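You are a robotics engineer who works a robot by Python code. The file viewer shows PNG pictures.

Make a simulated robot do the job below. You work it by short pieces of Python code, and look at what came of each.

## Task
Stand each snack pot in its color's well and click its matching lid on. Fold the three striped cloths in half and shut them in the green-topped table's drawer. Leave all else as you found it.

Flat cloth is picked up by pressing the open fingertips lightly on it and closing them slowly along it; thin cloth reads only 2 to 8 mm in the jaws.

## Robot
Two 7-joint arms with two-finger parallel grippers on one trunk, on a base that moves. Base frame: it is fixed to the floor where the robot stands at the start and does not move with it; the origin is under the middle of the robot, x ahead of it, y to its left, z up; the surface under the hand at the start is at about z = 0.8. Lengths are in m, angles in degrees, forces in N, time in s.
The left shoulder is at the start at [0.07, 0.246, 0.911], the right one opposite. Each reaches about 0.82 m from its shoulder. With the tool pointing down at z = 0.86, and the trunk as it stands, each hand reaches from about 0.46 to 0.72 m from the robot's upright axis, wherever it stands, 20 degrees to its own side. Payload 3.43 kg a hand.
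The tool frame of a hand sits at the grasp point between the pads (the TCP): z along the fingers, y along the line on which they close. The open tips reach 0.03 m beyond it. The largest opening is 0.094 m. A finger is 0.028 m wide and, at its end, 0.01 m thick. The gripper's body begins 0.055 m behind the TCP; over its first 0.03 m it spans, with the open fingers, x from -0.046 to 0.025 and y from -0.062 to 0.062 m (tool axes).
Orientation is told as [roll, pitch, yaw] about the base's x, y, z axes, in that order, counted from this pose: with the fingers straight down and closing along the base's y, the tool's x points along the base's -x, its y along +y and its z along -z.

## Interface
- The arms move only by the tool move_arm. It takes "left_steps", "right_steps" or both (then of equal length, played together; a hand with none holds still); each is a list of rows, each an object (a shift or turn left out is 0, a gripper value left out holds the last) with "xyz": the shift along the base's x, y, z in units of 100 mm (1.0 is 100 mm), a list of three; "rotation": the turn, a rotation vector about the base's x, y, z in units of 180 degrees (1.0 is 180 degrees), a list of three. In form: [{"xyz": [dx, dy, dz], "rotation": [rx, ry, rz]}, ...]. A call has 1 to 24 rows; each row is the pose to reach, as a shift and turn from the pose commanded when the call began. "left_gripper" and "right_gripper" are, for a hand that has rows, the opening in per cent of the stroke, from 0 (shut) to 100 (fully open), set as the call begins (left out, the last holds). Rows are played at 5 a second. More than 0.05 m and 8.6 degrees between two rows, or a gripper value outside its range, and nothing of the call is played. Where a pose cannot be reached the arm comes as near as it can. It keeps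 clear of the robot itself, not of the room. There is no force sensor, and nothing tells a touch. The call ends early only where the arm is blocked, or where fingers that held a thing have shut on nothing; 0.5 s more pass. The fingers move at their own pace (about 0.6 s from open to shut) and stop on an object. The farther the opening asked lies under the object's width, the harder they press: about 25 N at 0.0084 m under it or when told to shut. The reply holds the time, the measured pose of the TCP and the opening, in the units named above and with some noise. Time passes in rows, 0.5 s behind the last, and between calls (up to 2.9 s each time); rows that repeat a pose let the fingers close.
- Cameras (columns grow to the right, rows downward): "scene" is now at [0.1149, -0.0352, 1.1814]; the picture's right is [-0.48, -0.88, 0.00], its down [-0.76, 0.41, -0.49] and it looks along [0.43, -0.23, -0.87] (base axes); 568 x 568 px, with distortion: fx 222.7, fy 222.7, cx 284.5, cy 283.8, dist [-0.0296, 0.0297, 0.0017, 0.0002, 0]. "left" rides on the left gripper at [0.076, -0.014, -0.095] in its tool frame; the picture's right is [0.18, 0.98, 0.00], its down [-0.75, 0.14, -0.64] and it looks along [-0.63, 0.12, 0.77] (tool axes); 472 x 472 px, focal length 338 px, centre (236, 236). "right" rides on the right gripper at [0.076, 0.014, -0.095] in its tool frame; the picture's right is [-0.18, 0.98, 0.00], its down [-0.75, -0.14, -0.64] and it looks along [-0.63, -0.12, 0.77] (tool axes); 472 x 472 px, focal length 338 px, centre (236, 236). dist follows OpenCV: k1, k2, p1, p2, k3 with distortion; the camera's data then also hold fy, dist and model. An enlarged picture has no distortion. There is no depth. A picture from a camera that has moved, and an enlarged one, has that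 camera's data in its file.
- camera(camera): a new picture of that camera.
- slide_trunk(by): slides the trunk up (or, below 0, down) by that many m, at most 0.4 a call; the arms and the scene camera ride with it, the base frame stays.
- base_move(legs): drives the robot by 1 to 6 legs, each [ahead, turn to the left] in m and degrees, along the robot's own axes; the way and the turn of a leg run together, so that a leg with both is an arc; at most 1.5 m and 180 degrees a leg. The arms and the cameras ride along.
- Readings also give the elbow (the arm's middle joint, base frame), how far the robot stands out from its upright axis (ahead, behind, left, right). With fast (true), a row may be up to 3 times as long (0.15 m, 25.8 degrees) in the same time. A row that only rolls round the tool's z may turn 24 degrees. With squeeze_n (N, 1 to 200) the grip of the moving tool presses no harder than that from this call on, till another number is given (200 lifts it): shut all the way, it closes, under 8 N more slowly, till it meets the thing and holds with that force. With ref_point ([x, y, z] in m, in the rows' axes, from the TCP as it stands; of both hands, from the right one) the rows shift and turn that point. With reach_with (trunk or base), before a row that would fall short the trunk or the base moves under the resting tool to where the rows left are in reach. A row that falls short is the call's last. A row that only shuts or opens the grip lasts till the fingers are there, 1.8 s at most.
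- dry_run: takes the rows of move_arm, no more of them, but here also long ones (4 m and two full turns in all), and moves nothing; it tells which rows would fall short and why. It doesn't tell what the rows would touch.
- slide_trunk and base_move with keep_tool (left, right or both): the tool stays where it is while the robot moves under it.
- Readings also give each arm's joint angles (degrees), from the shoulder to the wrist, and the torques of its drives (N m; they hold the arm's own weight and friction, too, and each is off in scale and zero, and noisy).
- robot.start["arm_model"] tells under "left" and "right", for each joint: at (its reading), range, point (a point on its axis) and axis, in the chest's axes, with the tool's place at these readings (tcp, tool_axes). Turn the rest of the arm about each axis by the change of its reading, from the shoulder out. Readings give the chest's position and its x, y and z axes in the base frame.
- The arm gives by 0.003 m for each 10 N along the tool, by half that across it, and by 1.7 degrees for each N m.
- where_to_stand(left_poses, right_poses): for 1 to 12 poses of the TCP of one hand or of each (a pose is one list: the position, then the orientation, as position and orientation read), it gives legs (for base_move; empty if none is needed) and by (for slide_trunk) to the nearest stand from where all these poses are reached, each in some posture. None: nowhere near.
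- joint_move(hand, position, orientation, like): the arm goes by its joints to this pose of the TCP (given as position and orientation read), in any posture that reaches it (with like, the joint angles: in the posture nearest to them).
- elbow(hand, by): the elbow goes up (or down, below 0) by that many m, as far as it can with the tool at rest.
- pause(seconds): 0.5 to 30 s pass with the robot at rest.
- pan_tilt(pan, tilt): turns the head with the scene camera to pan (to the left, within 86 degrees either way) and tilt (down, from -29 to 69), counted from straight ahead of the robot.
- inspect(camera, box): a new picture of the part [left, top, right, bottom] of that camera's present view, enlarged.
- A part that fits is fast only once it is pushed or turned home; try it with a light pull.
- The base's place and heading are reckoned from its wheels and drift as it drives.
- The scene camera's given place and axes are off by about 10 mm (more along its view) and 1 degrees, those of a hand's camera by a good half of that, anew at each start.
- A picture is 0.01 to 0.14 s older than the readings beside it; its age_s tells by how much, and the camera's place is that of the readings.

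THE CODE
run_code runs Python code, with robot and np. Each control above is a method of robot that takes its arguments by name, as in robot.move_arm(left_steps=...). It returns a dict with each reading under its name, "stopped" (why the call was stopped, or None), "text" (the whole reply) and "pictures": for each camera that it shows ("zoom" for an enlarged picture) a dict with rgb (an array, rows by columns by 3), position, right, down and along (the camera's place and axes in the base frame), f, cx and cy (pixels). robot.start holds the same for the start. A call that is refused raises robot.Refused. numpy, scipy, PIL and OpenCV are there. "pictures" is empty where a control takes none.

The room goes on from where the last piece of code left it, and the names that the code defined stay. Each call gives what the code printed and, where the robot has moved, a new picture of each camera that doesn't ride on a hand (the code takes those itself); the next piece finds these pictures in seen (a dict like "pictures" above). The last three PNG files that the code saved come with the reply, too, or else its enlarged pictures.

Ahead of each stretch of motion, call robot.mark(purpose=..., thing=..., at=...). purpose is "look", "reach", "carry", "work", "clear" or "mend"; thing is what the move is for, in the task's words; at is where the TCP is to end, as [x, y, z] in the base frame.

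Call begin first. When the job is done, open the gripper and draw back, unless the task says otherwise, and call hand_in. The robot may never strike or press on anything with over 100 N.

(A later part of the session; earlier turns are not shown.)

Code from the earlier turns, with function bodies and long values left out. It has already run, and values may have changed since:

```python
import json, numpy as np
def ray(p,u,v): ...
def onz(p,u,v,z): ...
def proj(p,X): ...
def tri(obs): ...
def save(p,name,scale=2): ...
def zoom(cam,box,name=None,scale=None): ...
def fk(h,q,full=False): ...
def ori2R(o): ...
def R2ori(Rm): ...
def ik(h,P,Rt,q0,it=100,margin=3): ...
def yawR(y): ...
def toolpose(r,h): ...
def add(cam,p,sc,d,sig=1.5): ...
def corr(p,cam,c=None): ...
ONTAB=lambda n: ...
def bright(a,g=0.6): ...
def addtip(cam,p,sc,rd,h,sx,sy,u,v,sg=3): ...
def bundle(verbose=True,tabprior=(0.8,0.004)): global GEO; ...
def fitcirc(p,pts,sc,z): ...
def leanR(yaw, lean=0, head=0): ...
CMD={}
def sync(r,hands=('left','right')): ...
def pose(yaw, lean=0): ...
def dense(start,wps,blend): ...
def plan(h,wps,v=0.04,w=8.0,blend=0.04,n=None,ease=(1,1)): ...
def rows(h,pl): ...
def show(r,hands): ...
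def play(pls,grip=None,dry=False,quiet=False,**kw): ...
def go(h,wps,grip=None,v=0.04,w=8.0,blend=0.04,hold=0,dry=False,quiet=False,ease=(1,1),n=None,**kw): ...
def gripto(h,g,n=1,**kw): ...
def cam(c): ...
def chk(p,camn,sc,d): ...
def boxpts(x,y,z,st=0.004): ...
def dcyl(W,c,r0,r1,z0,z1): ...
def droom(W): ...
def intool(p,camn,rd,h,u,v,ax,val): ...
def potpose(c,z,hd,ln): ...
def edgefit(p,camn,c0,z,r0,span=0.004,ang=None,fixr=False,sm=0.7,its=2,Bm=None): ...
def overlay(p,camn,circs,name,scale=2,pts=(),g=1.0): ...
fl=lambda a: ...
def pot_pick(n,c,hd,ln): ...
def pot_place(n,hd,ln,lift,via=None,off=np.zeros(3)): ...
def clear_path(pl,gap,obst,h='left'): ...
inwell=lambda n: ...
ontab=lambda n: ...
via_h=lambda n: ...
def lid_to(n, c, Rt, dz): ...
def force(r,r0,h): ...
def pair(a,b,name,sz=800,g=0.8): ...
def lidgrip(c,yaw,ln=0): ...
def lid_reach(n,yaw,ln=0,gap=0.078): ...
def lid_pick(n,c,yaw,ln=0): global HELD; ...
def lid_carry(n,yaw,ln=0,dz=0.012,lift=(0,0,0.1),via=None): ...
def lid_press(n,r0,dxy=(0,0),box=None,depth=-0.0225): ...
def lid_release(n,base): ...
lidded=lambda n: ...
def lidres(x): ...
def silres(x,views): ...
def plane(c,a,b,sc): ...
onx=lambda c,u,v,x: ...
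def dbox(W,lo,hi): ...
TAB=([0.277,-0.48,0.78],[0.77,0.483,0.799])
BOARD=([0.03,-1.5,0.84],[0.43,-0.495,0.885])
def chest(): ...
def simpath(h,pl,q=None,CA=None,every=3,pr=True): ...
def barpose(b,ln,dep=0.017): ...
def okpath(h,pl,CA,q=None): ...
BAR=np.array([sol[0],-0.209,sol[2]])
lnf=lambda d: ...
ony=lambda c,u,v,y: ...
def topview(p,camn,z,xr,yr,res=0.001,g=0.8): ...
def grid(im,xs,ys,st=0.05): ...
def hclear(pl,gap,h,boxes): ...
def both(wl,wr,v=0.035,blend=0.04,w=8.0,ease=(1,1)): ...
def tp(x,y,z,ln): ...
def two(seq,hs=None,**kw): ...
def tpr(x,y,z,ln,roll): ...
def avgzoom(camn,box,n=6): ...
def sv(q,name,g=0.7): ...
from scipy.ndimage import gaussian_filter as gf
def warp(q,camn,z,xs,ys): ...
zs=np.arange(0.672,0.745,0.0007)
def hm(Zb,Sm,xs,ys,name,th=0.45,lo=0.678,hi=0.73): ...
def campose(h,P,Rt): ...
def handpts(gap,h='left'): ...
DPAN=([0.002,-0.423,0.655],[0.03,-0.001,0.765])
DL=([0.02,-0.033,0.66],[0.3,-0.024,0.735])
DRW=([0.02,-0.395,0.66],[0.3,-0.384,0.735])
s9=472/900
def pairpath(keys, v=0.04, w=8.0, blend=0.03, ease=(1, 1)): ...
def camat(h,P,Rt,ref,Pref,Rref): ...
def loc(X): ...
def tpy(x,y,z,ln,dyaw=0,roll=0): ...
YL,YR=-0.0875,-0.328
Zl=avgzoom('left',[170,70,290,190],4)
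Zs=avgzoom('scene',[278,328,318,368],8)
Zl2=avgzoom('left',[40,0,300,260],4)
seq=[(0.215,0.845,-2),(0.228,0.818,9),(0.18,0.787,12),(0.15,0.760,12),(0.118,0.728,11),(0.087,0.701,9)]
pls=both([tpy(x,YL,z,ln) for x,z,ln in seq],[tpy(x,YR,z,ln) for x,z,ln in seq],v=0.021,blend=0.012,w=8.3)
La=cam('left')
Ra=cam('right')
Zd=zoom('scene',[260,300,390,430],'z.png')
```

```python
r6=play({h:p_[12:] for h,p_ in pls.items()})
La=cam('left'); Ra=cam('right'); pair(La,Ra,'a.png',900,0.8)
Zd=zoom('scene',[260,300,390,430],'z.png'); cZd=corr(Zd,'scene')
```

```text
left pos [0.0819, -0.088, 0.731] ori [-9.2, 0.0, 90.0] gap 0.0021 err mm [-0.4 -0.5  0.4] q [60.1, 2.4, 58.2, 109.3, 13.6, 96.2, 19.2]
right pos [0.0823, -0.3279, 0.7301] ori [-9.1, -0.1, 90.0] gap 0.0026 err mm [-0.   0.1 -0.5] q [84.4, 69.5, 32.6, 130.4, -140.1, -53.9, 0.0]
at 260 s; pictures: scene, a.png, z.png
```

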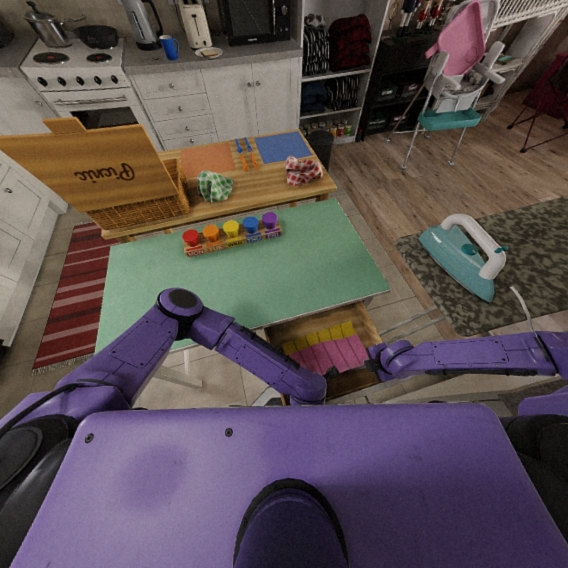

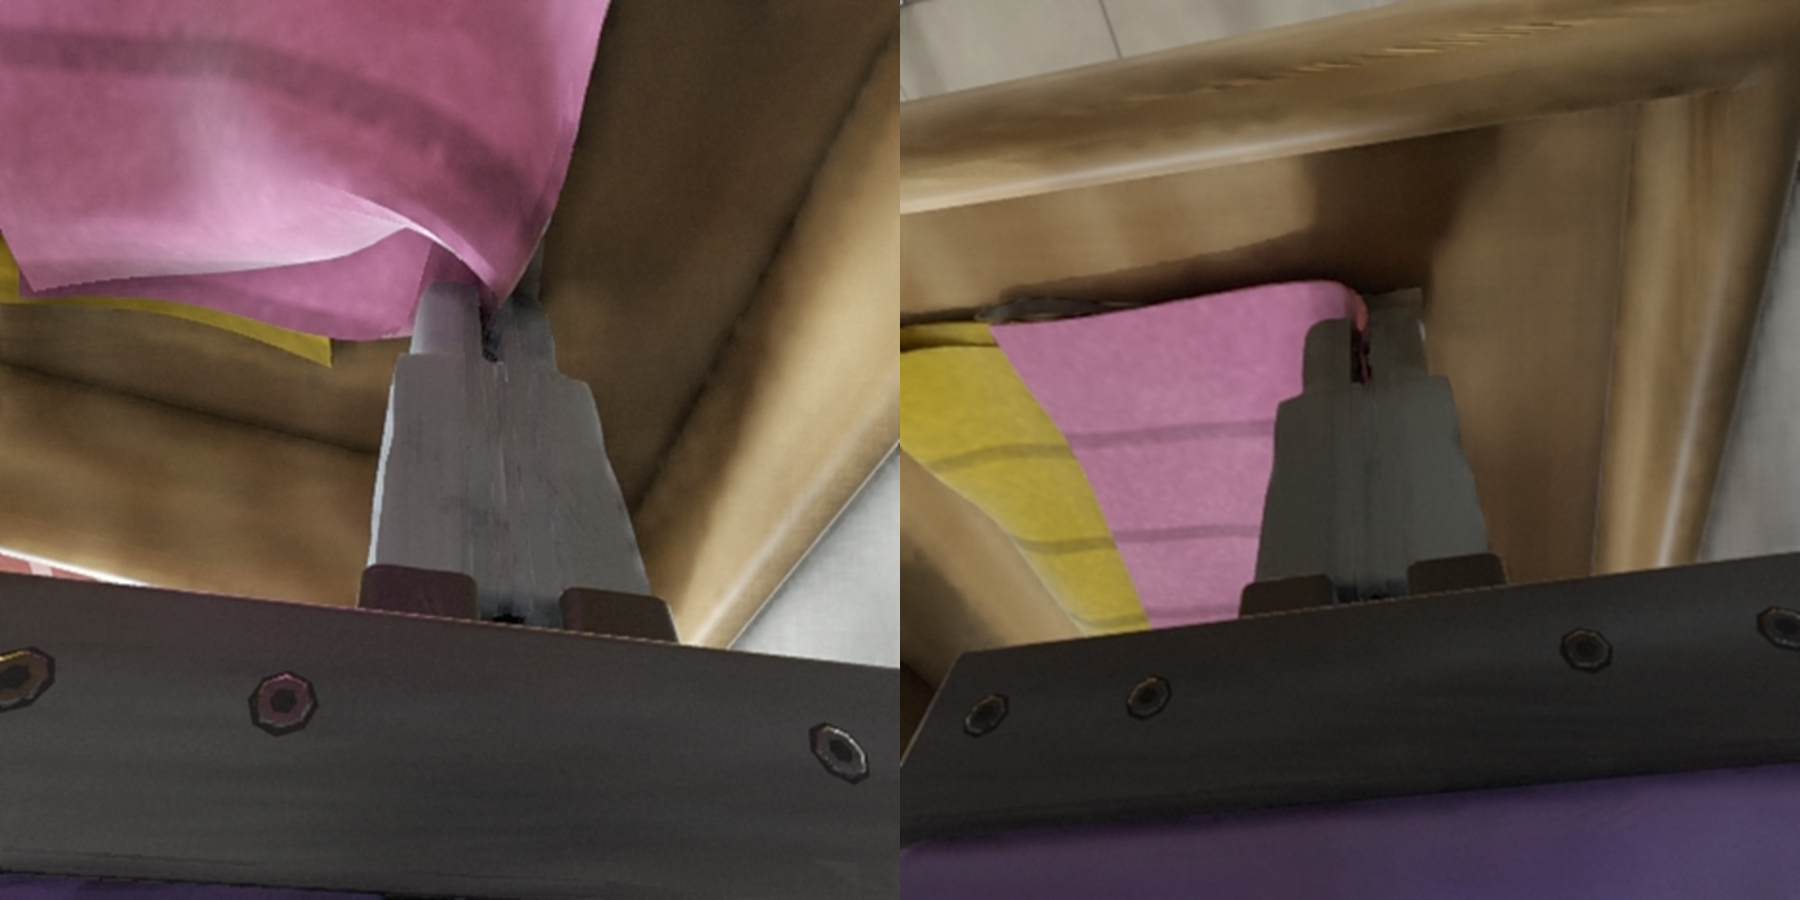

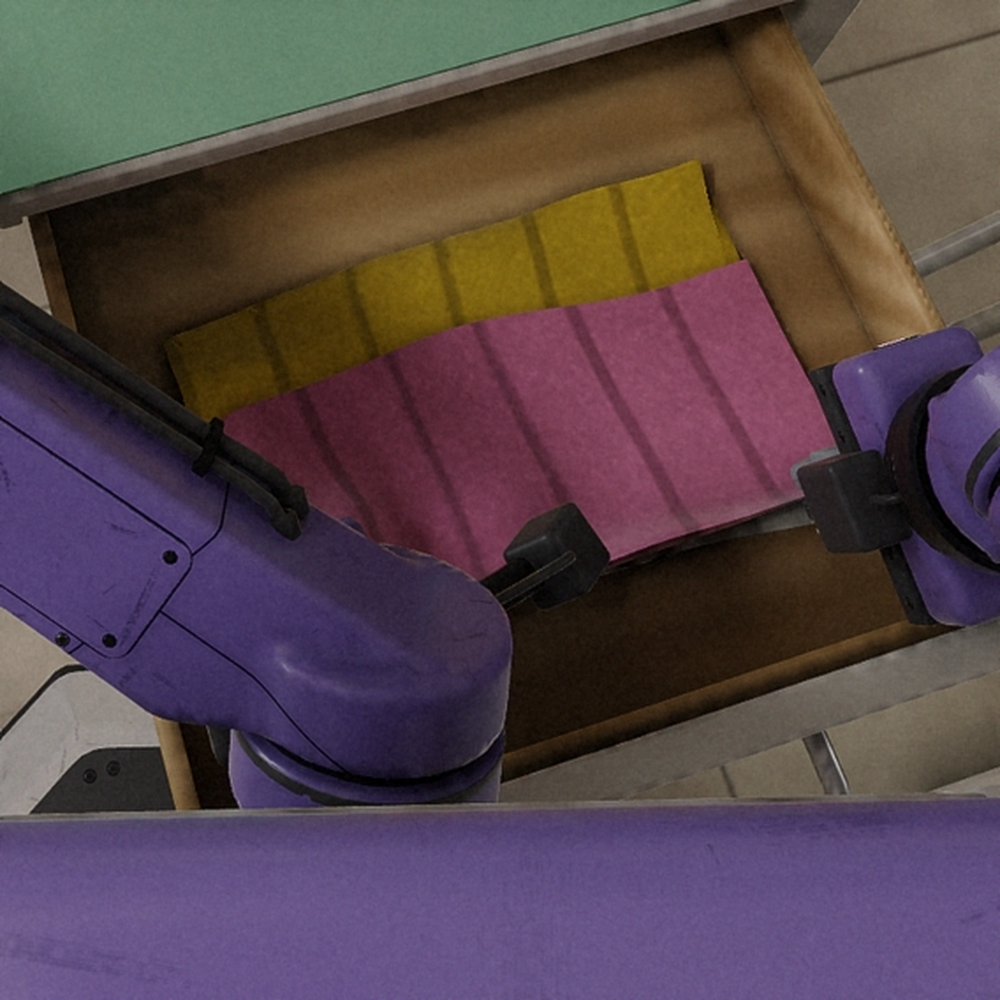

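```python
robot.mark(purpose='clear',thing='pink striped cloth',at=[0.085,-0.088,0.81])
hold={h:[CMD[h]]*2 for h in CMD}
pls=both([tpy(0.085,YL,0.735,8),tpy(0.085,YL+0.004,0.778,4)],[tpy(0.085,YR,0.735,8),tpy(0.078,YR+0.006,0.778,2)],v=0.03,blend=0.02)
pls={h:hold[h]+pls[h] for h in pls}
print(hclear(pls['left'],0.028,'left',[TAB,DPAN]),hclear(pls['right'],0.028,'right',[DPAN,BOARD]),okpath('left',pls['left'],chest()),okpath('right',pls['right'],chest()))
r7=play(pls,{'left':0.028,'right':0.028})
La=cam('left'); Ra=cam('right'); pair(La,Ra,'a.png',900,0.7)
Zd=zoom('scene',[260,300,390,430],'z.png'); cZd=corr(Zd,'scene')
```

```text
[148, 11] [11, 57] (True, array([ 60.,   3.,  58., 109.,  14.,  96.,  15.]), array([ 67.,   7.,  66., 121.,  22., 101.,  19.])) (True, array([  85.,   69.,   30.,  130., -140.,  -70.,  -13.]), array([ 101.,   80.,   33.,  142., -114.,  -54.,   -0.]))
left pos [0.0823, -0.0843, 0.8081] ori [-4.1, 0.0, 90.1] gap 0.0281 err mm [-0.6 -0.8  0.2] q [66.6, 7.1, 66.6, 120.8, 21.9, 101.7, 15.2]
right pos [0.0764, -0.3222, 0.8084] ori [-2.1, -0.2, 89.9] gap 0.0276 err mm [-0.6 -0.2  0.4] q [101.9, 80.7, 29.6, 142.3, -113.6, -70.1, -13.1]
at 262 s; pictures: scene, a.png, z.png
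```

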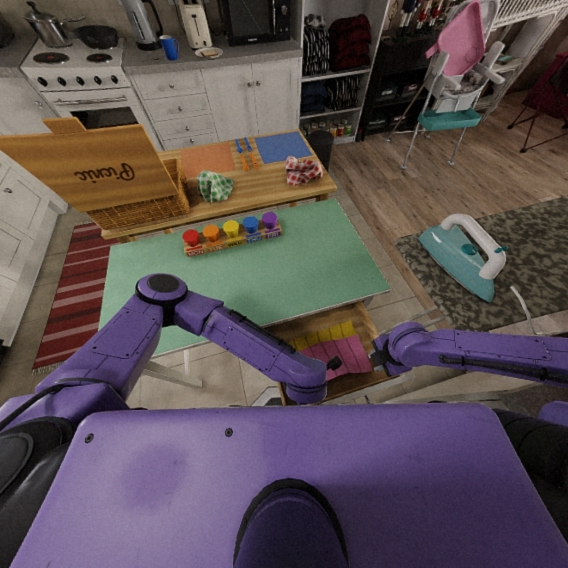

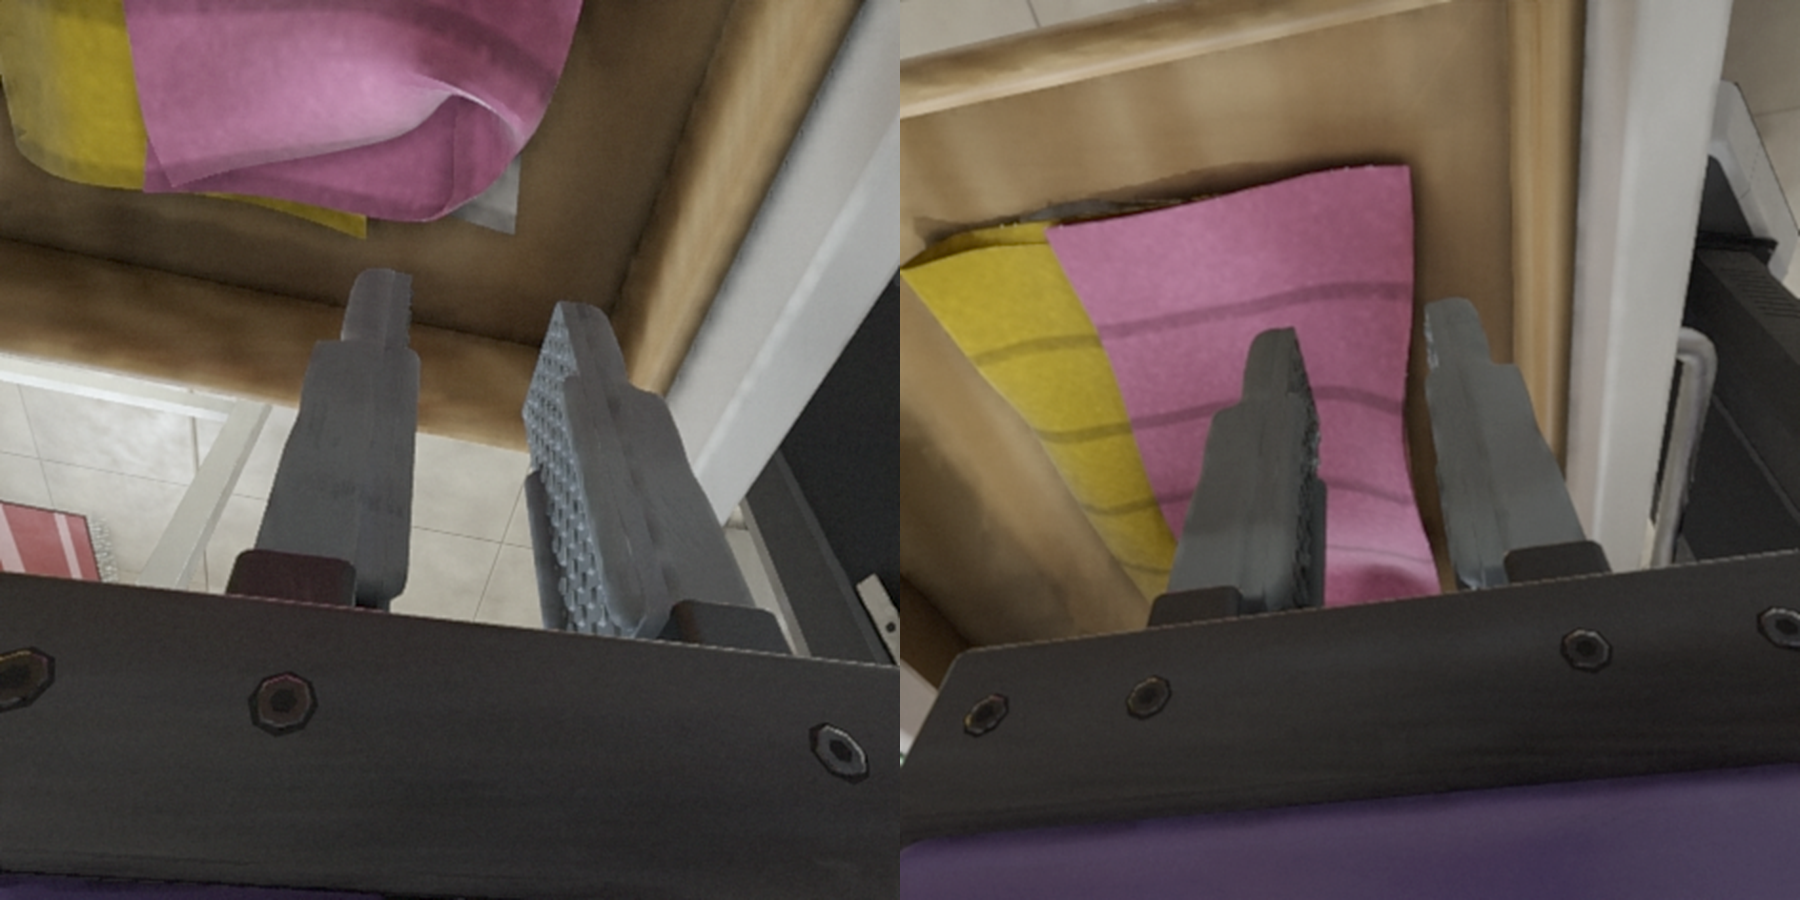

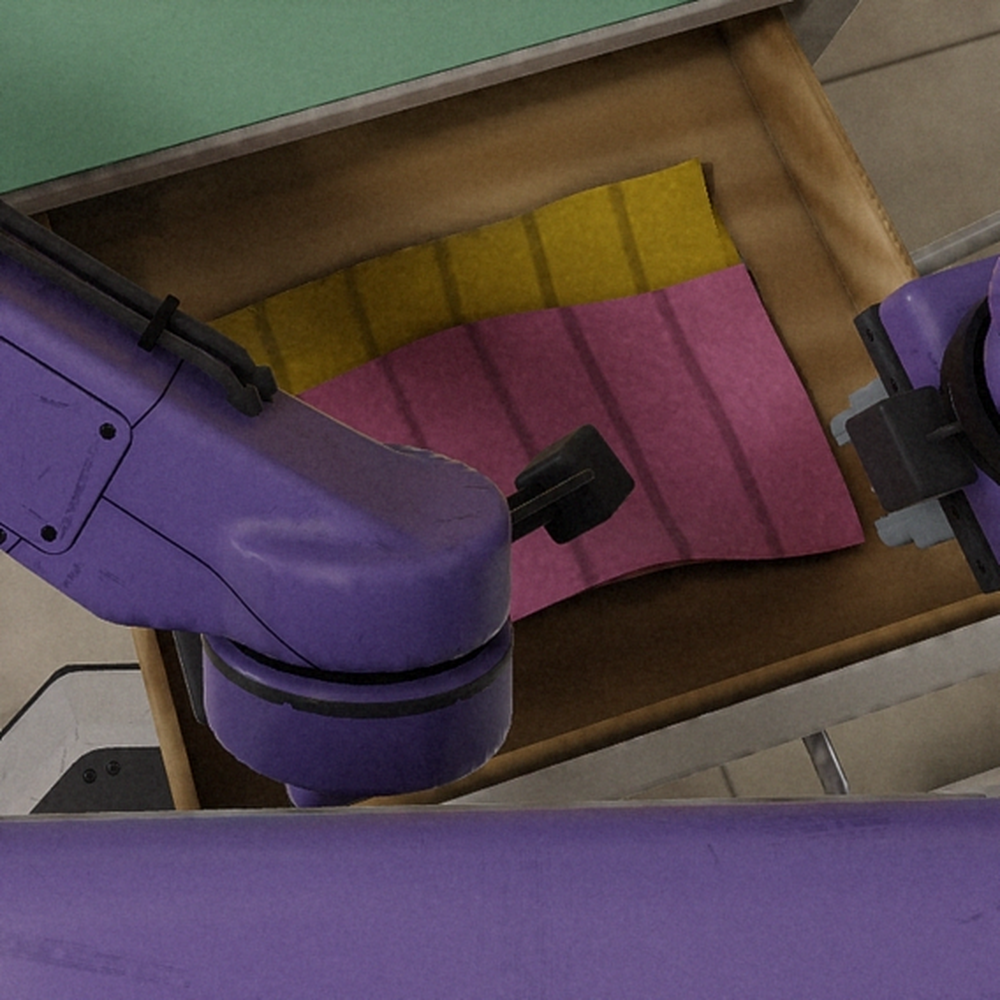

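```python
Zl=avgzoom('left',[170,0,320,150],5); sv(Zl,'a.png',0.7)
Zl2=avgzoom('left',[50,0,320,270],5); sv(Zl2,'b.png',0.7)
c7l=corr(La,'left')
Pl7,Rl7=toolpose(r7,'left'); Pl6,Rl6=toolpose(r6,'left')
for n_,uv in {'top corner':(172,187),'low corner':(143,192),'notch':(455,92),'fold end':(520,150),'low bend':(440,218)}.items():
    print(n_,[onz(c7l,uv[0]*s9,uv[1]*s9,z).round(3).tolist() for z in (0.69,0.705,0.72)])
```

```text
top corner [[0.184, -0.068, 0.69], [0.178, -0.074, 0.705], [0.171, -0.08, 0.72]]
low corner [[0.194, -0.064, 0.69], [0.187, -0.071, 0.705], [0.179, -0.077, 0.72]]
notch [[0.1, -0.113, 0.69], [0.099, -0.116, 0.705], [0.099, -0.119, 0.72]]
fold end [[0.078, -0.102, 0.69], [0.079, -0.105, 0.705], [0.08, -0.109, 0.72]]
low bend [[0.097, -0.076, 0.69], [0.097, -0.082, 0.705], [0.097, -0.087, 0.72]]
at 262 s; pictures: a.png, b.png
```

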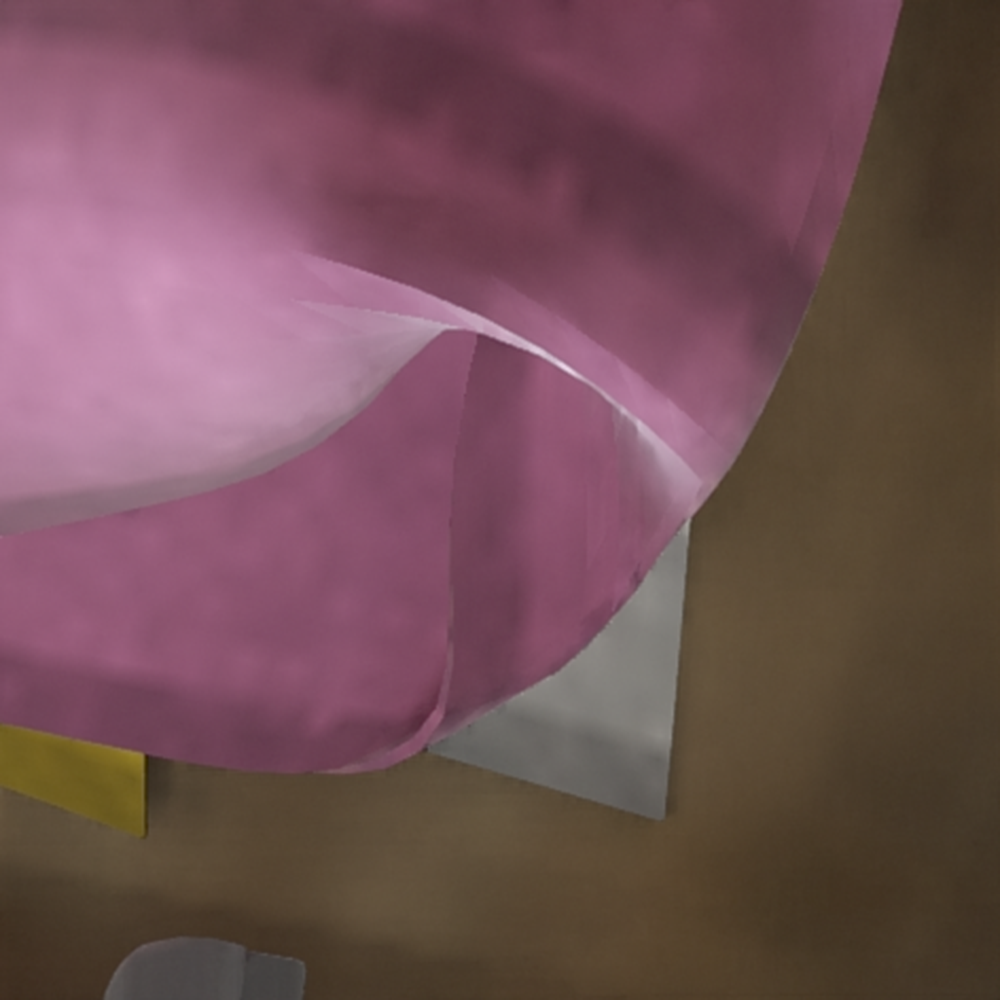

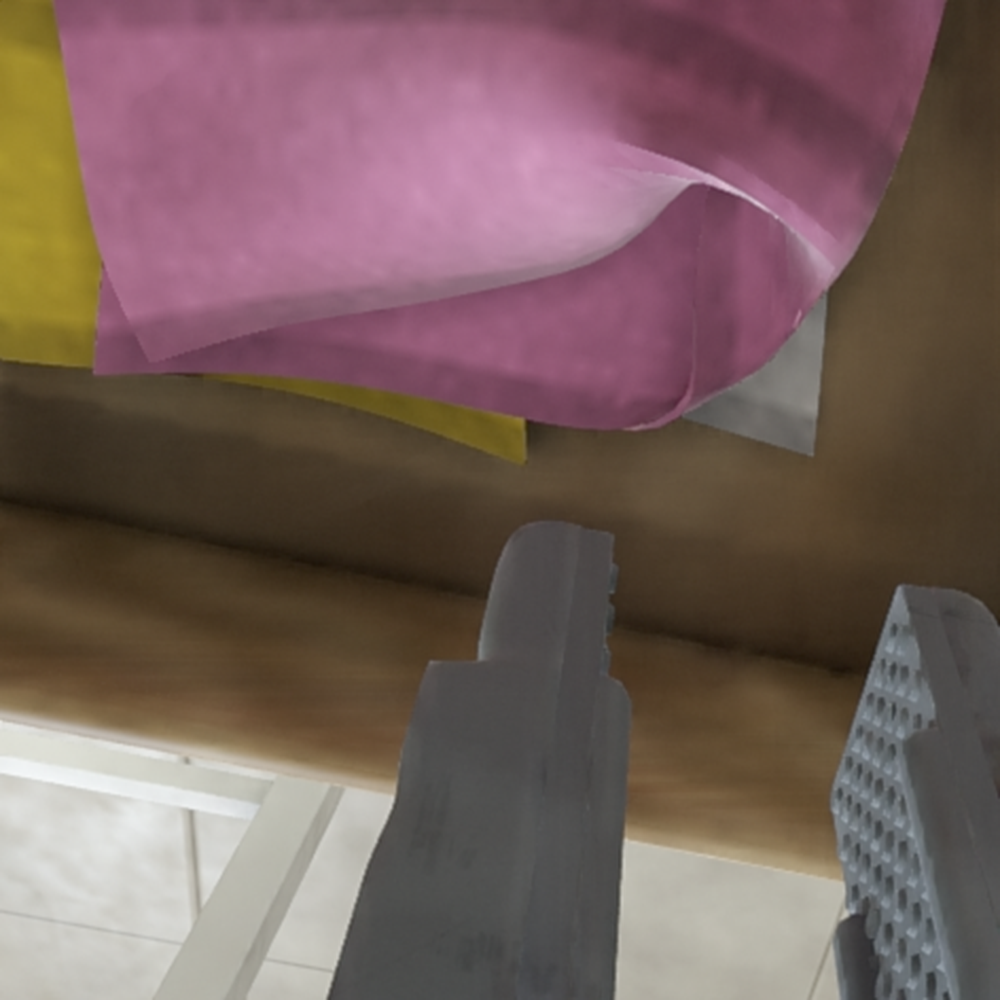

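```python
cRa=corr(Ra,'right')
# handle: right post seen by right camera and scene
print('bar corner',onz(cRa,(1705-900)*s9,352*s9,0.712),'bar mid',onz(cRa,(1680-900)*s9,470*s9,0.712),onz(cRa,(1662-900)*s9,555*s9,0.712))
print('panel top outer',onz(cRa,(1728-900)*s9,10*s9,0.762),onz(cRa,(1652-900)*s9,520*s9,0.762))
D=0.290; B0=BAR-[D,0,0]
for h,y0 in (('right',-0.209),('left',-0.19)):
  for dz in (0,0.065):
    Cc,A=chest(); CA=(Cc+[0,0,dz],A); sav=CMD[h]; CMD[h]=(sav[0]+[0,0,dz],sav[1])
    b=np.array([B0[0],y0,B0[2]])
    for ln0 in (15,25):
        pl=plan(h,[tpy(0.02,(y0+sav[0][1])/2,0.785,0),tpy(b[0]-0.014,y0,0.765,ln0*0.7),barpose(b,ln0,0.019),barpose(b+[0.18,0,0],42,0.019),barpose(b+[D,0,0],48,0.019)])
        print(h,dz,ln0,okpath(h,pl,CA))
    CMD[h]=sav
```

```text
bar corner [-0.0299 -0.2675  0.712 ] bar mid [-0.029  -0.2124  0.712 ] [-0.0281 -0.1607  0.712 ]
panel top outer [ 0.0013 -0.3778  0.762 ] [ 0.0002 -0.2409  0.762 ]
right 0 15 (False, array([  76.,   11.,   15.,  113., -161.,  -96.,   -7.]), array([ 105.,   74.,   24.,  143., -116.,  -60.,   83.]))
right 0 25 (False, array([  71.,   -1.,   10.,  113., -156., -109.,   -7.]), array([ 105.,   74.,   24.,  143., -115.,  -60.,   98.]))
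right 0.065 15 (True, array([  56.,    4.,   18.,   99., -163.,  -92.,   -7.]), array([  98.,   76.,   33.,  142., -118.,  -67.,   87.]))
right 0.065 25 (True, array([  59.,    4.,   17.,   99., -163.,  -97.,   -7.]), array([  98.,   76.,   31.,  142., -118.,  -67.,   87.]))
left 0 15 (True, array([ 38., -22.,  55.,  73., -15., 102.,   4.]), array([ 65.,   4.,  69., 119.,  24., 121.,  20.]))
left 0 25 (True, array([ 28., -22.,  63.,  73., -35., 102.,  -9.]), array([ 65.,   4.,  72., 119.,  24., 133.,  21.]))
left 0.065 15 (True, array([ 32., -22.,  52.,  56., -15.,  97.,  10.]), array([ 64.,   5.,  66., 118.,  22., 107.,  19.]))
left 0.065 25 (True, array([ 22., -22.,  59.,  56., -30.,  97.,   2.]), array([ 64.,   5.,  67., 117.,  22., 118.,  20.]))
at 262 s; pictures: none, as the robot has not moved
```

```python
Pt=np.array([0.195,-0.315,0.915]); Rt=leanR(90,-16,0)
pl=plan('right',[(np.array([0.12,-0.32,0.85]),leanR(90,-8,0)),(Pt,Rt)],v=0.04)
print(okpath('right',pl,chest()),hclear(pl,0.07,'right',[TAB,DPAN,BOARD]),proj(campose('right',Pt,Rt),[[0.09,-0.10,0.71],[0.19,-0.07,0.70],[0.07,-0.34,0.69]]).round())
robot.mark(purpose='clear',thing='pink striped cloth',at=Pt.tolist())
r8=play({'right':pl},{'right':0.07})
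Ra=cam('right'); save(Ra,'a.png')
uv=proj(corr(Ra,'right'),[[0.12,-0.10,0.705]])[0]
Zr=avgzoom('right',[uv[0]-75,uv[1]-75,uv[0]+75,uv[1]+75],5); sv(Zr,'b.png',0.65)
Zd=zoom('scene',[260,300,390,430],'z.png'); cZd=corr(Zd,'scene')
```

```text
(True, array([ 105.,   53.,   32.,  121., -103.,  -88.,  -22.]), array([115.,  76.,  46., 141., -51., -73., -14.])) [87, 30, 66] [[301. 243.]
 [229. 279.]
 [296.  18.]]
right pos [0.1947, -0.3156, 0.9155] ori [16.1, -0.1, 89.9] gap 0.07 err mm [-0.3 -0.6  0.5] q [113.1, 54.0, 48.1, 121.4, -51.5, -89.3, -20.6]
at 264 s; pictures: scene, a.png, b.png, z.png
```

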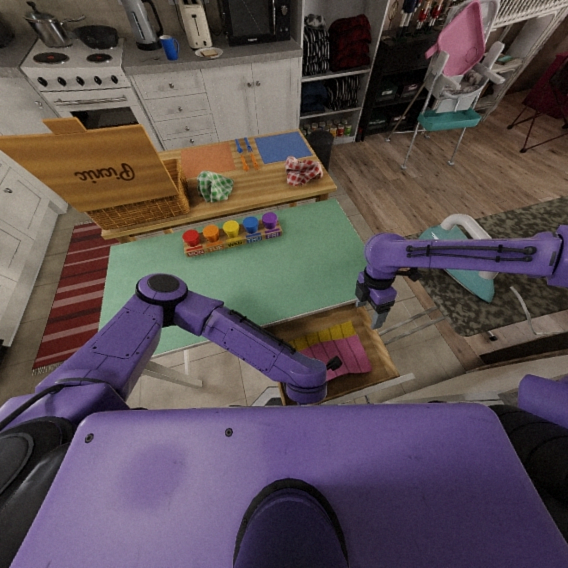

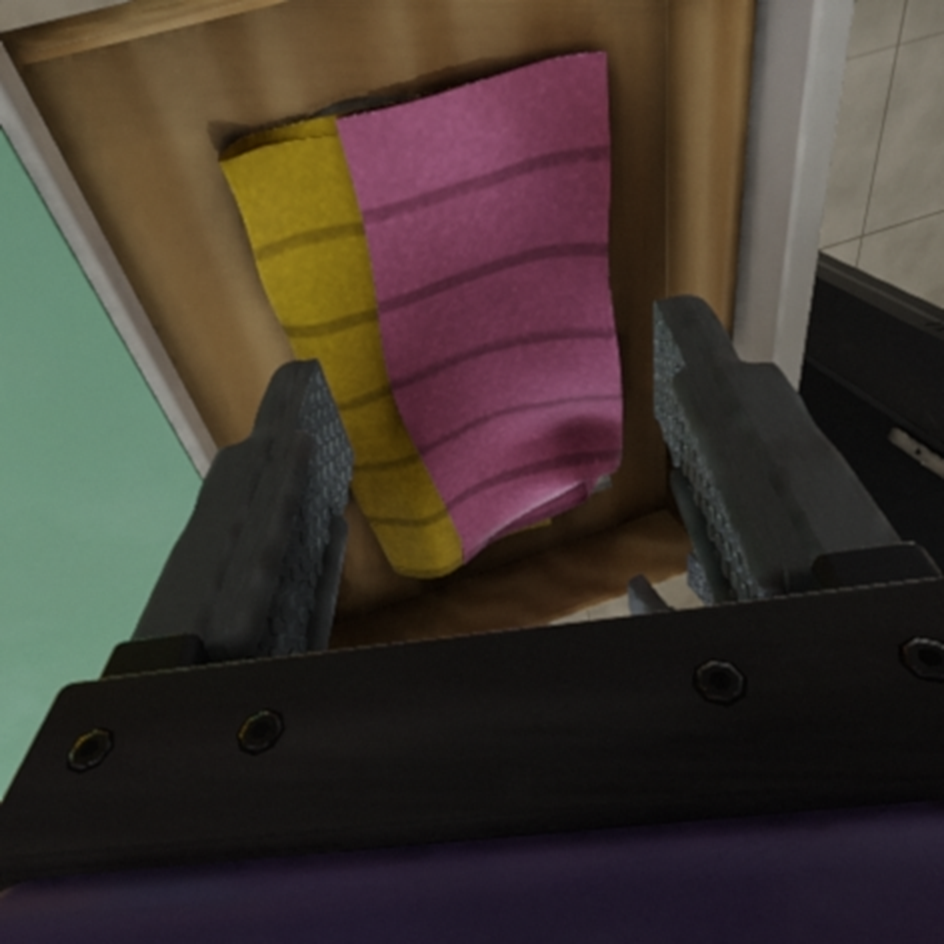

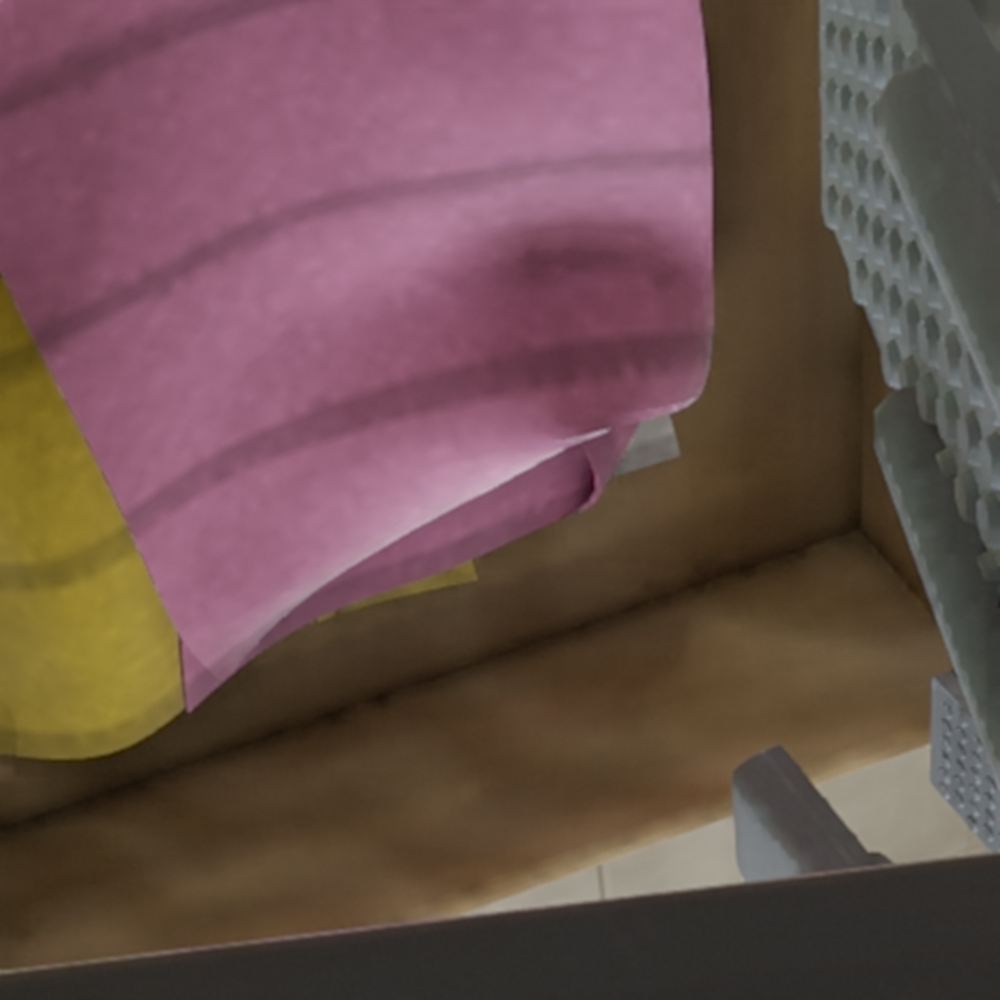

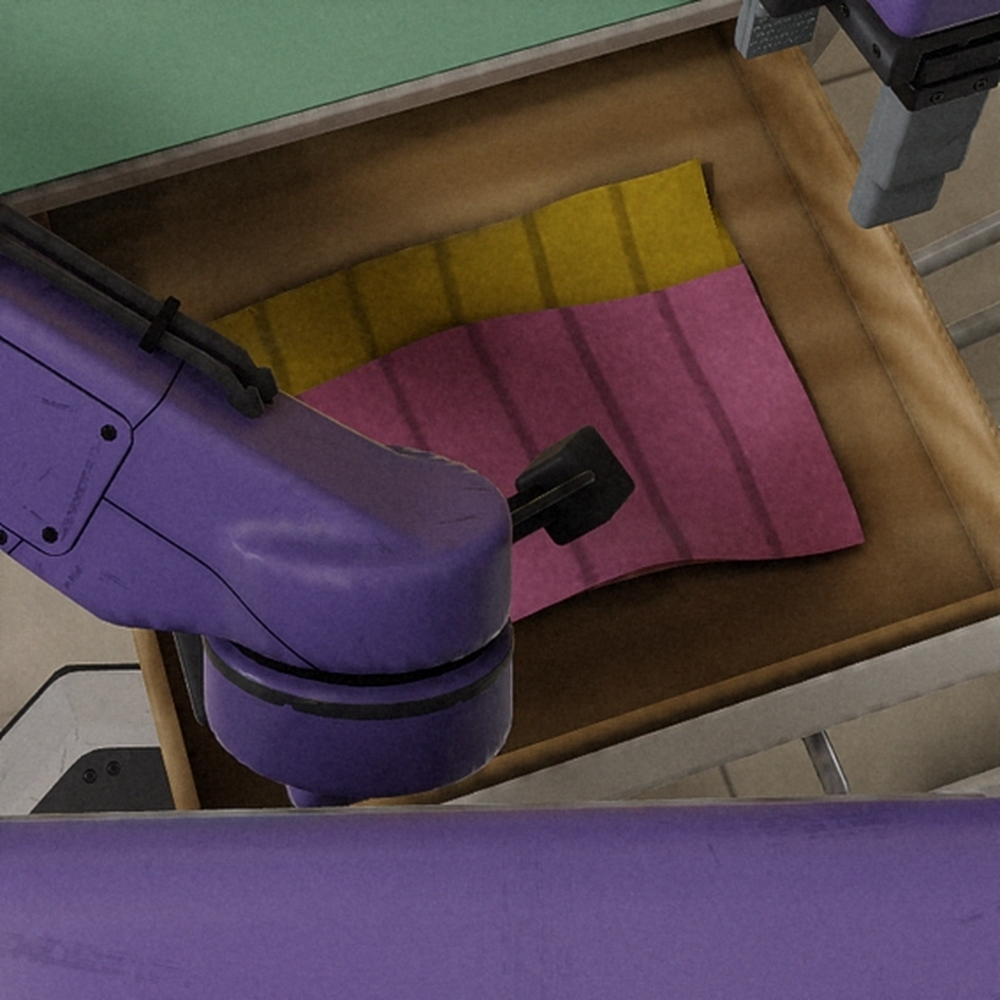

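```python
cl=corr(Zl,'left'); cl2=corr(Zl2,'left'); cr_=corr(Zr,'right'); q=0.472
for n_,(c_,a,b) in {'notch':(cl,(450,328),(607,430)),'fold end':(cl,(715,480),(697,400)),'low bend':(cl,(440,725),(598,500)),'top corner':(cl2,(157,362),(218,681)),'low corner':(cl2,(95,374),(189,712)),'yellow corner':(cl2,(527,462),(478,580)),'white corner':(cl2,(814,456),(680,455))}.items():
    print(n_,tri([(c_,a[0]*q,a[1]*q),(cr_,b[0]*q,b[1]*q)]))
R_=avgzoom('right',[90,10,390,310],5); B2=avgzoom('scene',[285,315,385,415],8)
xs=np.arange(0.27,0.04,-0.0005); ys=np.arange(-0.13,-0.37,-0.0005); S=[]
for z in zs:
    a=warp(R_,'right',z,xs,ys); b=warp(B2,'scene',z,xs,ys); a=gf(a,1.5)-gf(a,8); b=gf(b,1.5)-gf(b,8)
    S.append(gf(a*b,8)/np.sqrt(gf(a*a,8)*gf(b*b,8)+1e-12))
S=np.array(S); Zb=zs[S.argmax(0)]; Sm=S.max(0)
print('     '+' '.join(f'{y:6.3f}' for y in ys[20::30]))
for i in range(40,len(xs)-20,30):
    print(f'{xs[i]:.3f}',' '.join((f'{(Zb[i,j]-0.679)*1000:6.0f}' if Sm[i,j]>0.6 else '     .') for j in range(20,len(ys),30)))
Ze=avgzoom('right',[140,15,250,125],5); sv(Ze,'a.png',0.5)
```

```text
notch (array([ 0.1001, -0.1162,  0.7118]), array([0.0007, 0.0007]))
fold end (array([ 0.0779, -0.1081,  0.7033]), array([0.001, 0.001]))
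low bend (array([ 0.0959, -0.0806,  0.6921]), array([0.0011, 0.0011]))
top corner (array([ 0.1814, -0.0698,  0.6947]), array([0.0007, 0.0007]))
low corner (array([ 0.1894, -0.0677,  0.6988]), array([0.0002, 0.0002]))
yellow corner (array([ 0.1216, -0.0618,  0.6841]), array([0.0007, 0.0007]))
white corner (array([ 0.0722, -0.0718,  0.6788]), array([0.0007, 0.0007]))
     -0.140 -0.155 -0.170 -0.185 -0.200 -0.215 -0.230 -0.245 -0.260 -0.275 -0.290 -0.305 -0.320 -0.335 -0.350 -0.365
0.250      .      .     53      .      .     50      .     -7      .     -7      1      6      7      .      .      .
0.235      .      .      .      .     32      .     37      .      9      .     10     10      8     17     11      .
0.220      .     13     13      .     11     11      .      9      9      .      7      7      .     12      4      1
0.205      .     62     14     -3     60     -7     -1      6      6     66      5      5      .      .      4     -1
0.190      .     14     13      .      9      9     56     56      8     60      5      .      3      9      6      .
0.175      .     56     12      .     56      9     58      8      8      .      8      8      .     11      8      .
0.160      .     55     11      .     55      9     57     58      8     63      8      8      .     11      8      .
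0.145      .      .      .      .     57     10      .     60      9     63     63      9      .     11     10     -2
0.130      .      .      .      .      .     62      .     64     10     64     11     11      .     12     11     -1
0.115      .     15      .      .     -6      .      .      .     -4      .     11     11      .     11     10     26
0.100      .      .      .      .      .      .      .      .     13      .     10     10      .      9      8     -5
0.085      .      .      .     27     27      .     25     23     21      .     12     11      .      8      8      .
0.070     11     13     18     26     27     26     23     20     20     17     13      8      4      8      9      .
0.055     57      .      .      .      .     41      .      .     60     57     53     50      4      3     16     13
at 264 s; pictures: a.png
```

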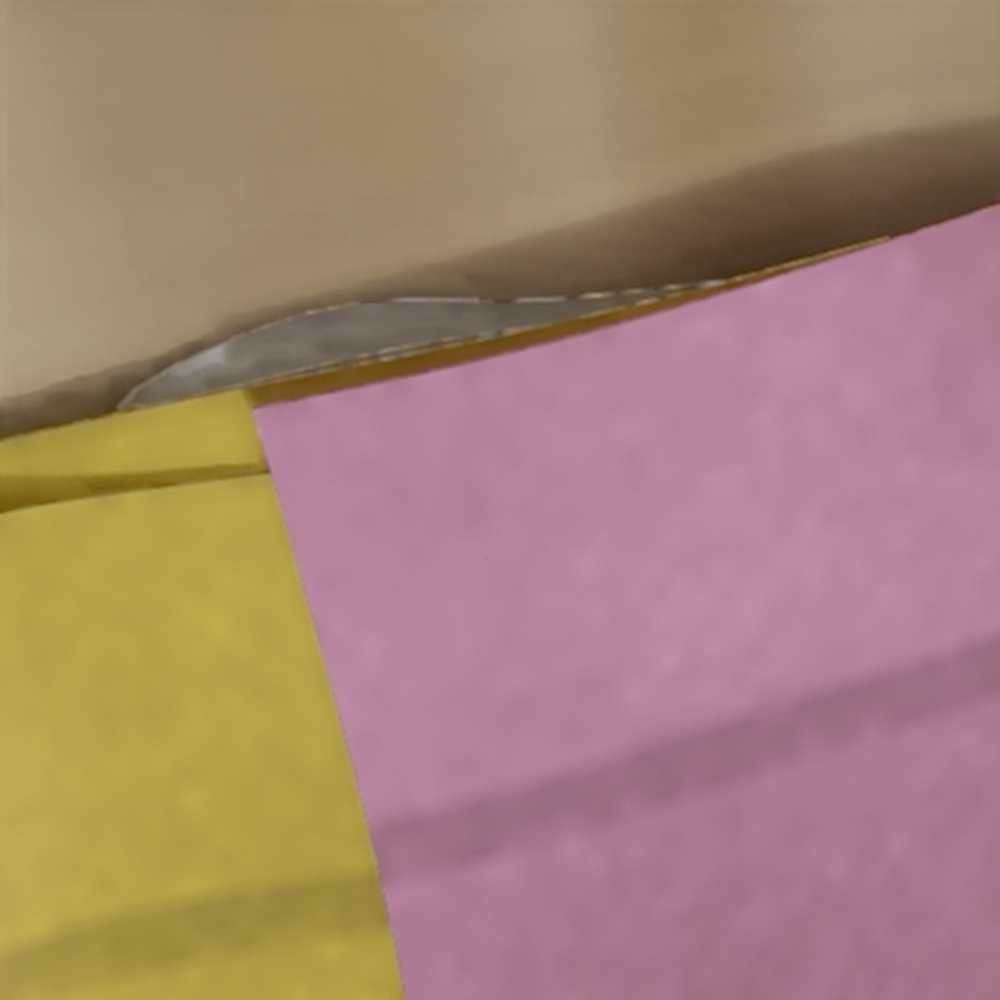

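```python
YP=-0.105; ZP=0.722; XF=0.0026; XC=0.2926
def pushpose(xpanel,ln,z=ZP):
    P,Rt=tpy(0,YP,z,ln); H=P+handpts(0.0,'left')@Rt.T; H=H[H[:,2]<0.763]
    return P+[xpanel-H[:,0].max(),0,0],Rt
app=plan('left',[tpy(0.03,-0.092,0.787,6),tpy(-0.022,-0.10,0.778,12),tpy(-0.026,YP,0.745,19),pushpose(XF-0.006,23)],v=0.03,blend=0.02)
sav=CMD['left']; CMD['left']=app[-1]
wp=[pushpose(XF+0.02,24),pushpose(0.10,32),pushpose(0.20,44),pushpose(XC-0.012,50,0.718)]
psh=plan('left',wp,v=0.028,blend=0.03); CMD['left']=sav
HB=([-0.036,-0.275,0.705],[0.003,-0.143,0.719])
print(len(app),len(psh),okpath('left',app+psh,chest()))
print('approach clear',hclear(app[:2],0.028,'left',[DPAN,HB]),hclear(app[2:],0.004,'left',[DPAN,HB]),'end clear',hclear(psh+[pushpose(XC+0.004,50,0.718)],0.0,'left',[TAB]))
for P,Rt in app+psh: print((P+0.03*Rt[:,2]).round(3),end=' ')
simpath('left',app+psh)
d=play({'left':app+psh},dry=True)
```

```text
8 12 (True, array([ 52., -22.,  44.,  94.,  -8., 103.,  17.]), array([ 70.,   5.,  66., 121.,  21., 122.,  29.]))
approach clear [17, 77] [4, 24] end clear [22]
[ 0.072 -0.086  0.78 ] [ 0.047 -0.089  0.784] [ 0.023 -0.093  0.785] [-0.001 -0.097  0.782] [-0.021 -0.101  0.771] [-0.024 -0.104  0.748] [-0.018 -0.105  0.73 ] [-0.014 -0.105  0.722] [ 0.001 -0.105  0.722] [ 0.028 -0.105  0.722] [ 0.055 -0.105  0.722] [ 0.082 -0.105  0.722] [ 0.11  -0.105  0.722] [ 0.137 -0.105  0.722] [ 0.164 -0.105  0.722] [ 0.191 -0.105  0.722] [ 0.218 -0.105  0.721] [ 0.244 -0.105  0.719] [ 0.264 -0.105  0.718] [ 0.274 -0.105  0.718] l 0 [ 0.069 -0.086  0.81 ] True [ 66.   5.  66. 121.  21. 103.  17.] elb [0.29 0.15 1.06]
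l 3 [-0.006 -0.097  0.811] True [ 63. -12.  61. 117.  15. 112.  26.] elb [0.25 0.08 1.05]
l 6 [-0.029 -0.105  0.758] True [ 53. -22.  50. 103.   0. 122.  25.] elb [0.19 0.04 1.02]
l 9 [ 0.015 -0.105  0.749] True [ 56. -18.  50. 103.  -1. 121.  23.] elb [0.21 0.06 1.03]
l 12 [ 0.093 -0.105  0.747] True [ 63. -15.  49. 103.  -3. 120.  22.] elb [0.24 0.07 1.05]
l 15 [ 0.17  -0.105  0.743] True [ 68. -13.  46.  99.  -6. 119.  21.] elb [0.25 0.07 1.07]
l 18 [ 0.242 -0.105  0.738] True [ 70.  -9.  45.  95.  -8. 113.  20.] elb [0.27 0.09 1.08]
l 19 [ 0.251 -0.105  0.737] True [ 70.  -8.  44.  94.  -8. 112.  20.] elb [0.27 0.09 1.08]
arm clear tab/board/iron/ctr [114. 330. 415. 355.]
dry 20 rows: left hand would fall short: row 2, 3, 4, 5, 6, 7, 8, 9, 10, 11 (row 2: the arm would meet the robot's body; short by 0.026 m and 1.0 degrees; another posture of the arm reaches the last pose; with reach_with the robot looks for a place from which the rows are in reach)
at 264 s; pictures: scene
```

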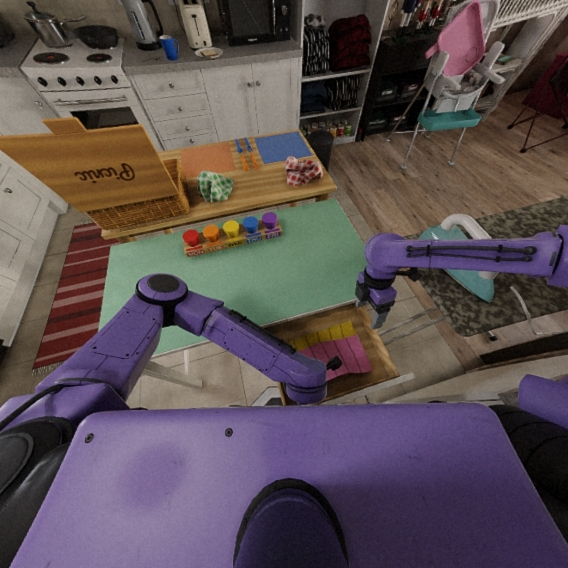

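```python
def shifted(pl,dz): return [(P-[0,0,dz],Rt) for P,Rt in pl]
def tryplan(h,wps,dz,name):
    sav=CMD[h]; CMD[h]=(sav[0]+[0,0,dz],sav[1]); pl=plan(h,wps,v=0.04,blend=0.02); CMD[h]=sav
    Cc,A=chest(); print(name,dz,len(pl),okpath(h,pl,(Cc+[0,0,dz],A))); play({h:shifted(pl,dz)},dry=True); return pl
for dz in (0.0,0.065):
    tryplan('left',[tpy(0.03,-0.092,0.787,-8),tpy(-0.018,-0.10,0.778,-8),tpy(-0.02,YP,0.73,0),tpy(0.02,YP,0.725,5),pushpose(0.12,22),pushpose(0.20,40),pushpose(XC,50,0.718)],dz,'left upright')
    tryplan('right',[tpy(0.08,-0.29,0.82,-20),tpy(-0.018,-0.30,0.778,-22),tpy(-0.02,-0.305,0.73,0),tpy(0.02,-0.305,0.725,8),tpy(0.11,-0.305,0.722,24),tpy(0.19,-0.305,0.722,40),tpy(0.285,-0.305,0.718,50)],dz,'right panel')
    tryplan('right',[tpy(0.08,-0.25,0.82,-20),tpy(-0.03,-0.20,0.778,-20),barpose(B0+[0,0,0.03],5,0.019),barpose(B0,12,0.019),barpose(B0+[0.08,0,0],26,0.019),barpose(B0+[0.19,0,0],42,0.019),barpose(B0+[D,0,0],48,0.019)],dz,'right bar')
```

```text
left upright 0.0 13 (True, array([ 55., -12.,  42.,  94.,  -2.,  98.,  13.]), array([ 74.,   7.,  71., 121.,  29., 112.,  24.]))
dry 13 rows: left hand would fall short: row 3, 4, 5 (row 3: the arm would meet the robot's body; short by 0.038 m and 0.0 degrees; another posture of the arm reaches the last pose; with reach_with the robot looks for a place from which the rows are in reach)
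right panel 0.0 18 (False, array([ -23.,   47.,   17.,  113., -163.,  -88.,  -40.]), array([112.,  79., 146., 143., -54., -42.,  16.]))
dry 18 rows: every row is in reach
right bar 0.0 19 (False, array([  70.,   15.,   22.,  113., -163.,  -92.,  -18.]), array([112.,  54.,  47., 143., -54., -69.,  76.]))
dry 19 rows: right hand would fall short: row 8, 9, 10 (row 8: joint 4 at its end (1 is at the shoulder); short by 0.008 m and 4.0 degrees; another posture of the arm reaches the last pose; with reach_with the robot looks for a place from which the rows are in reach)
left upright 0.065 14 (True, array([ 47., -12.,  40.,  79.,  -7.,  91.,  13.]), array([ 63.,   7.,  66., 119.,  24., 106.,  25.]))
dry 14 rows: every row is in reach
right panel 0.065 19 (False, array([ -27.,   39.,   30.,   98., -163.,  -87.,  -54.]), array([111.,  71., 146., 131., -55., -28.,  16.]))
dry 19 rows: every row is in reach
right bar 0.065 20 (True, array([  56.,    4.,   18.,   99., -163.,  -88.,  -19.]), array([111.,  53.,  47., 133., -55., -66.,  87.]))
dry 20 rows: right hand would fall short: row 7, 8, 9, 10, 11, 12, 13, 14, 15, 16, 17, 18, 19, 20 (row 7: the arm would meet the other arm; short by 0.019 m and 0.0 degrees; another posture of the arm reaches the last pose; with reach_with the robot looks for a place from which the rows are in reach)
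at 264 s; pictures: scene
```

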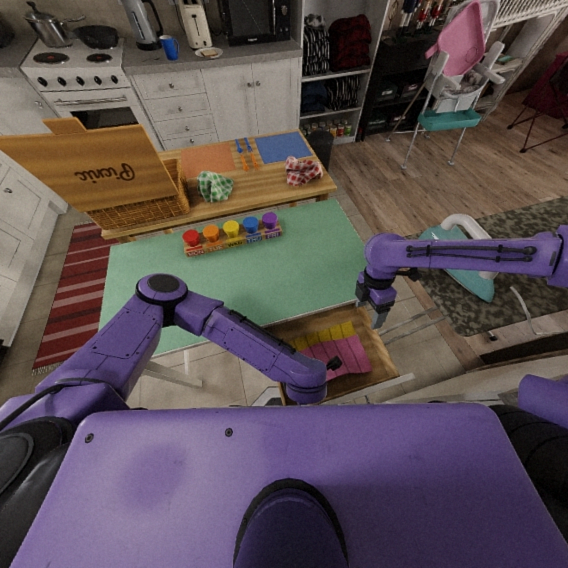

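```python
def pushpose(xpanel,ln,z=ZP,y=None):
    P,Rt=tpy(0,YP if y is None else y,z,ln); H=P+handpts(0.0,'left')@Rt.T; H=H[H[:,2]<0.763]
    return P+[xpanel-H[:,0].max(),0,0],Rt
for ln0 in (-18,-26,-34):
    w=[tpy(0.03,-0.09,0.783,ln0*0.7),tpy(-0.022,-0.095,0.778,ln0),pushpose(XF-0.006,ln0*0.7,0.735),pushpose(0.04,ln0*0.3,0.728),pushpose(0.09,8,0.724),pushpose(0.14,24),pushpose(0.21,42),pushpose(XC,50,0.718)]
    pl=tryplan('left',w,0.0,f'left {ln0}')
```

```text
left -18 0.0 15 (True, array([ 51., -12.,  42.,  94.,  -3.,  92.,  11.]), array([ 73.,  10.,  73., 121.,  33., 113.,  24.]))
dry 15 rows: every row is in reach
left -26 0.0 16 (True, array([ 49., -12.,  42.,  94.,  -3.,  89.,   6.]), array([ 73.,  13.,  75., 121.,  40., 113.,  24.]))
dry 16 rows: every row is in reach
left -34 0.0 18 (True, array([ 47., -12.,  42.,  94.,  -3.,  86.,  -1.]), array([ 73.,  16.,  78., 121.,  48., 113.,  24.]))
dry 18 rows: every row is in reach
at 264 s; pictures: scene
```

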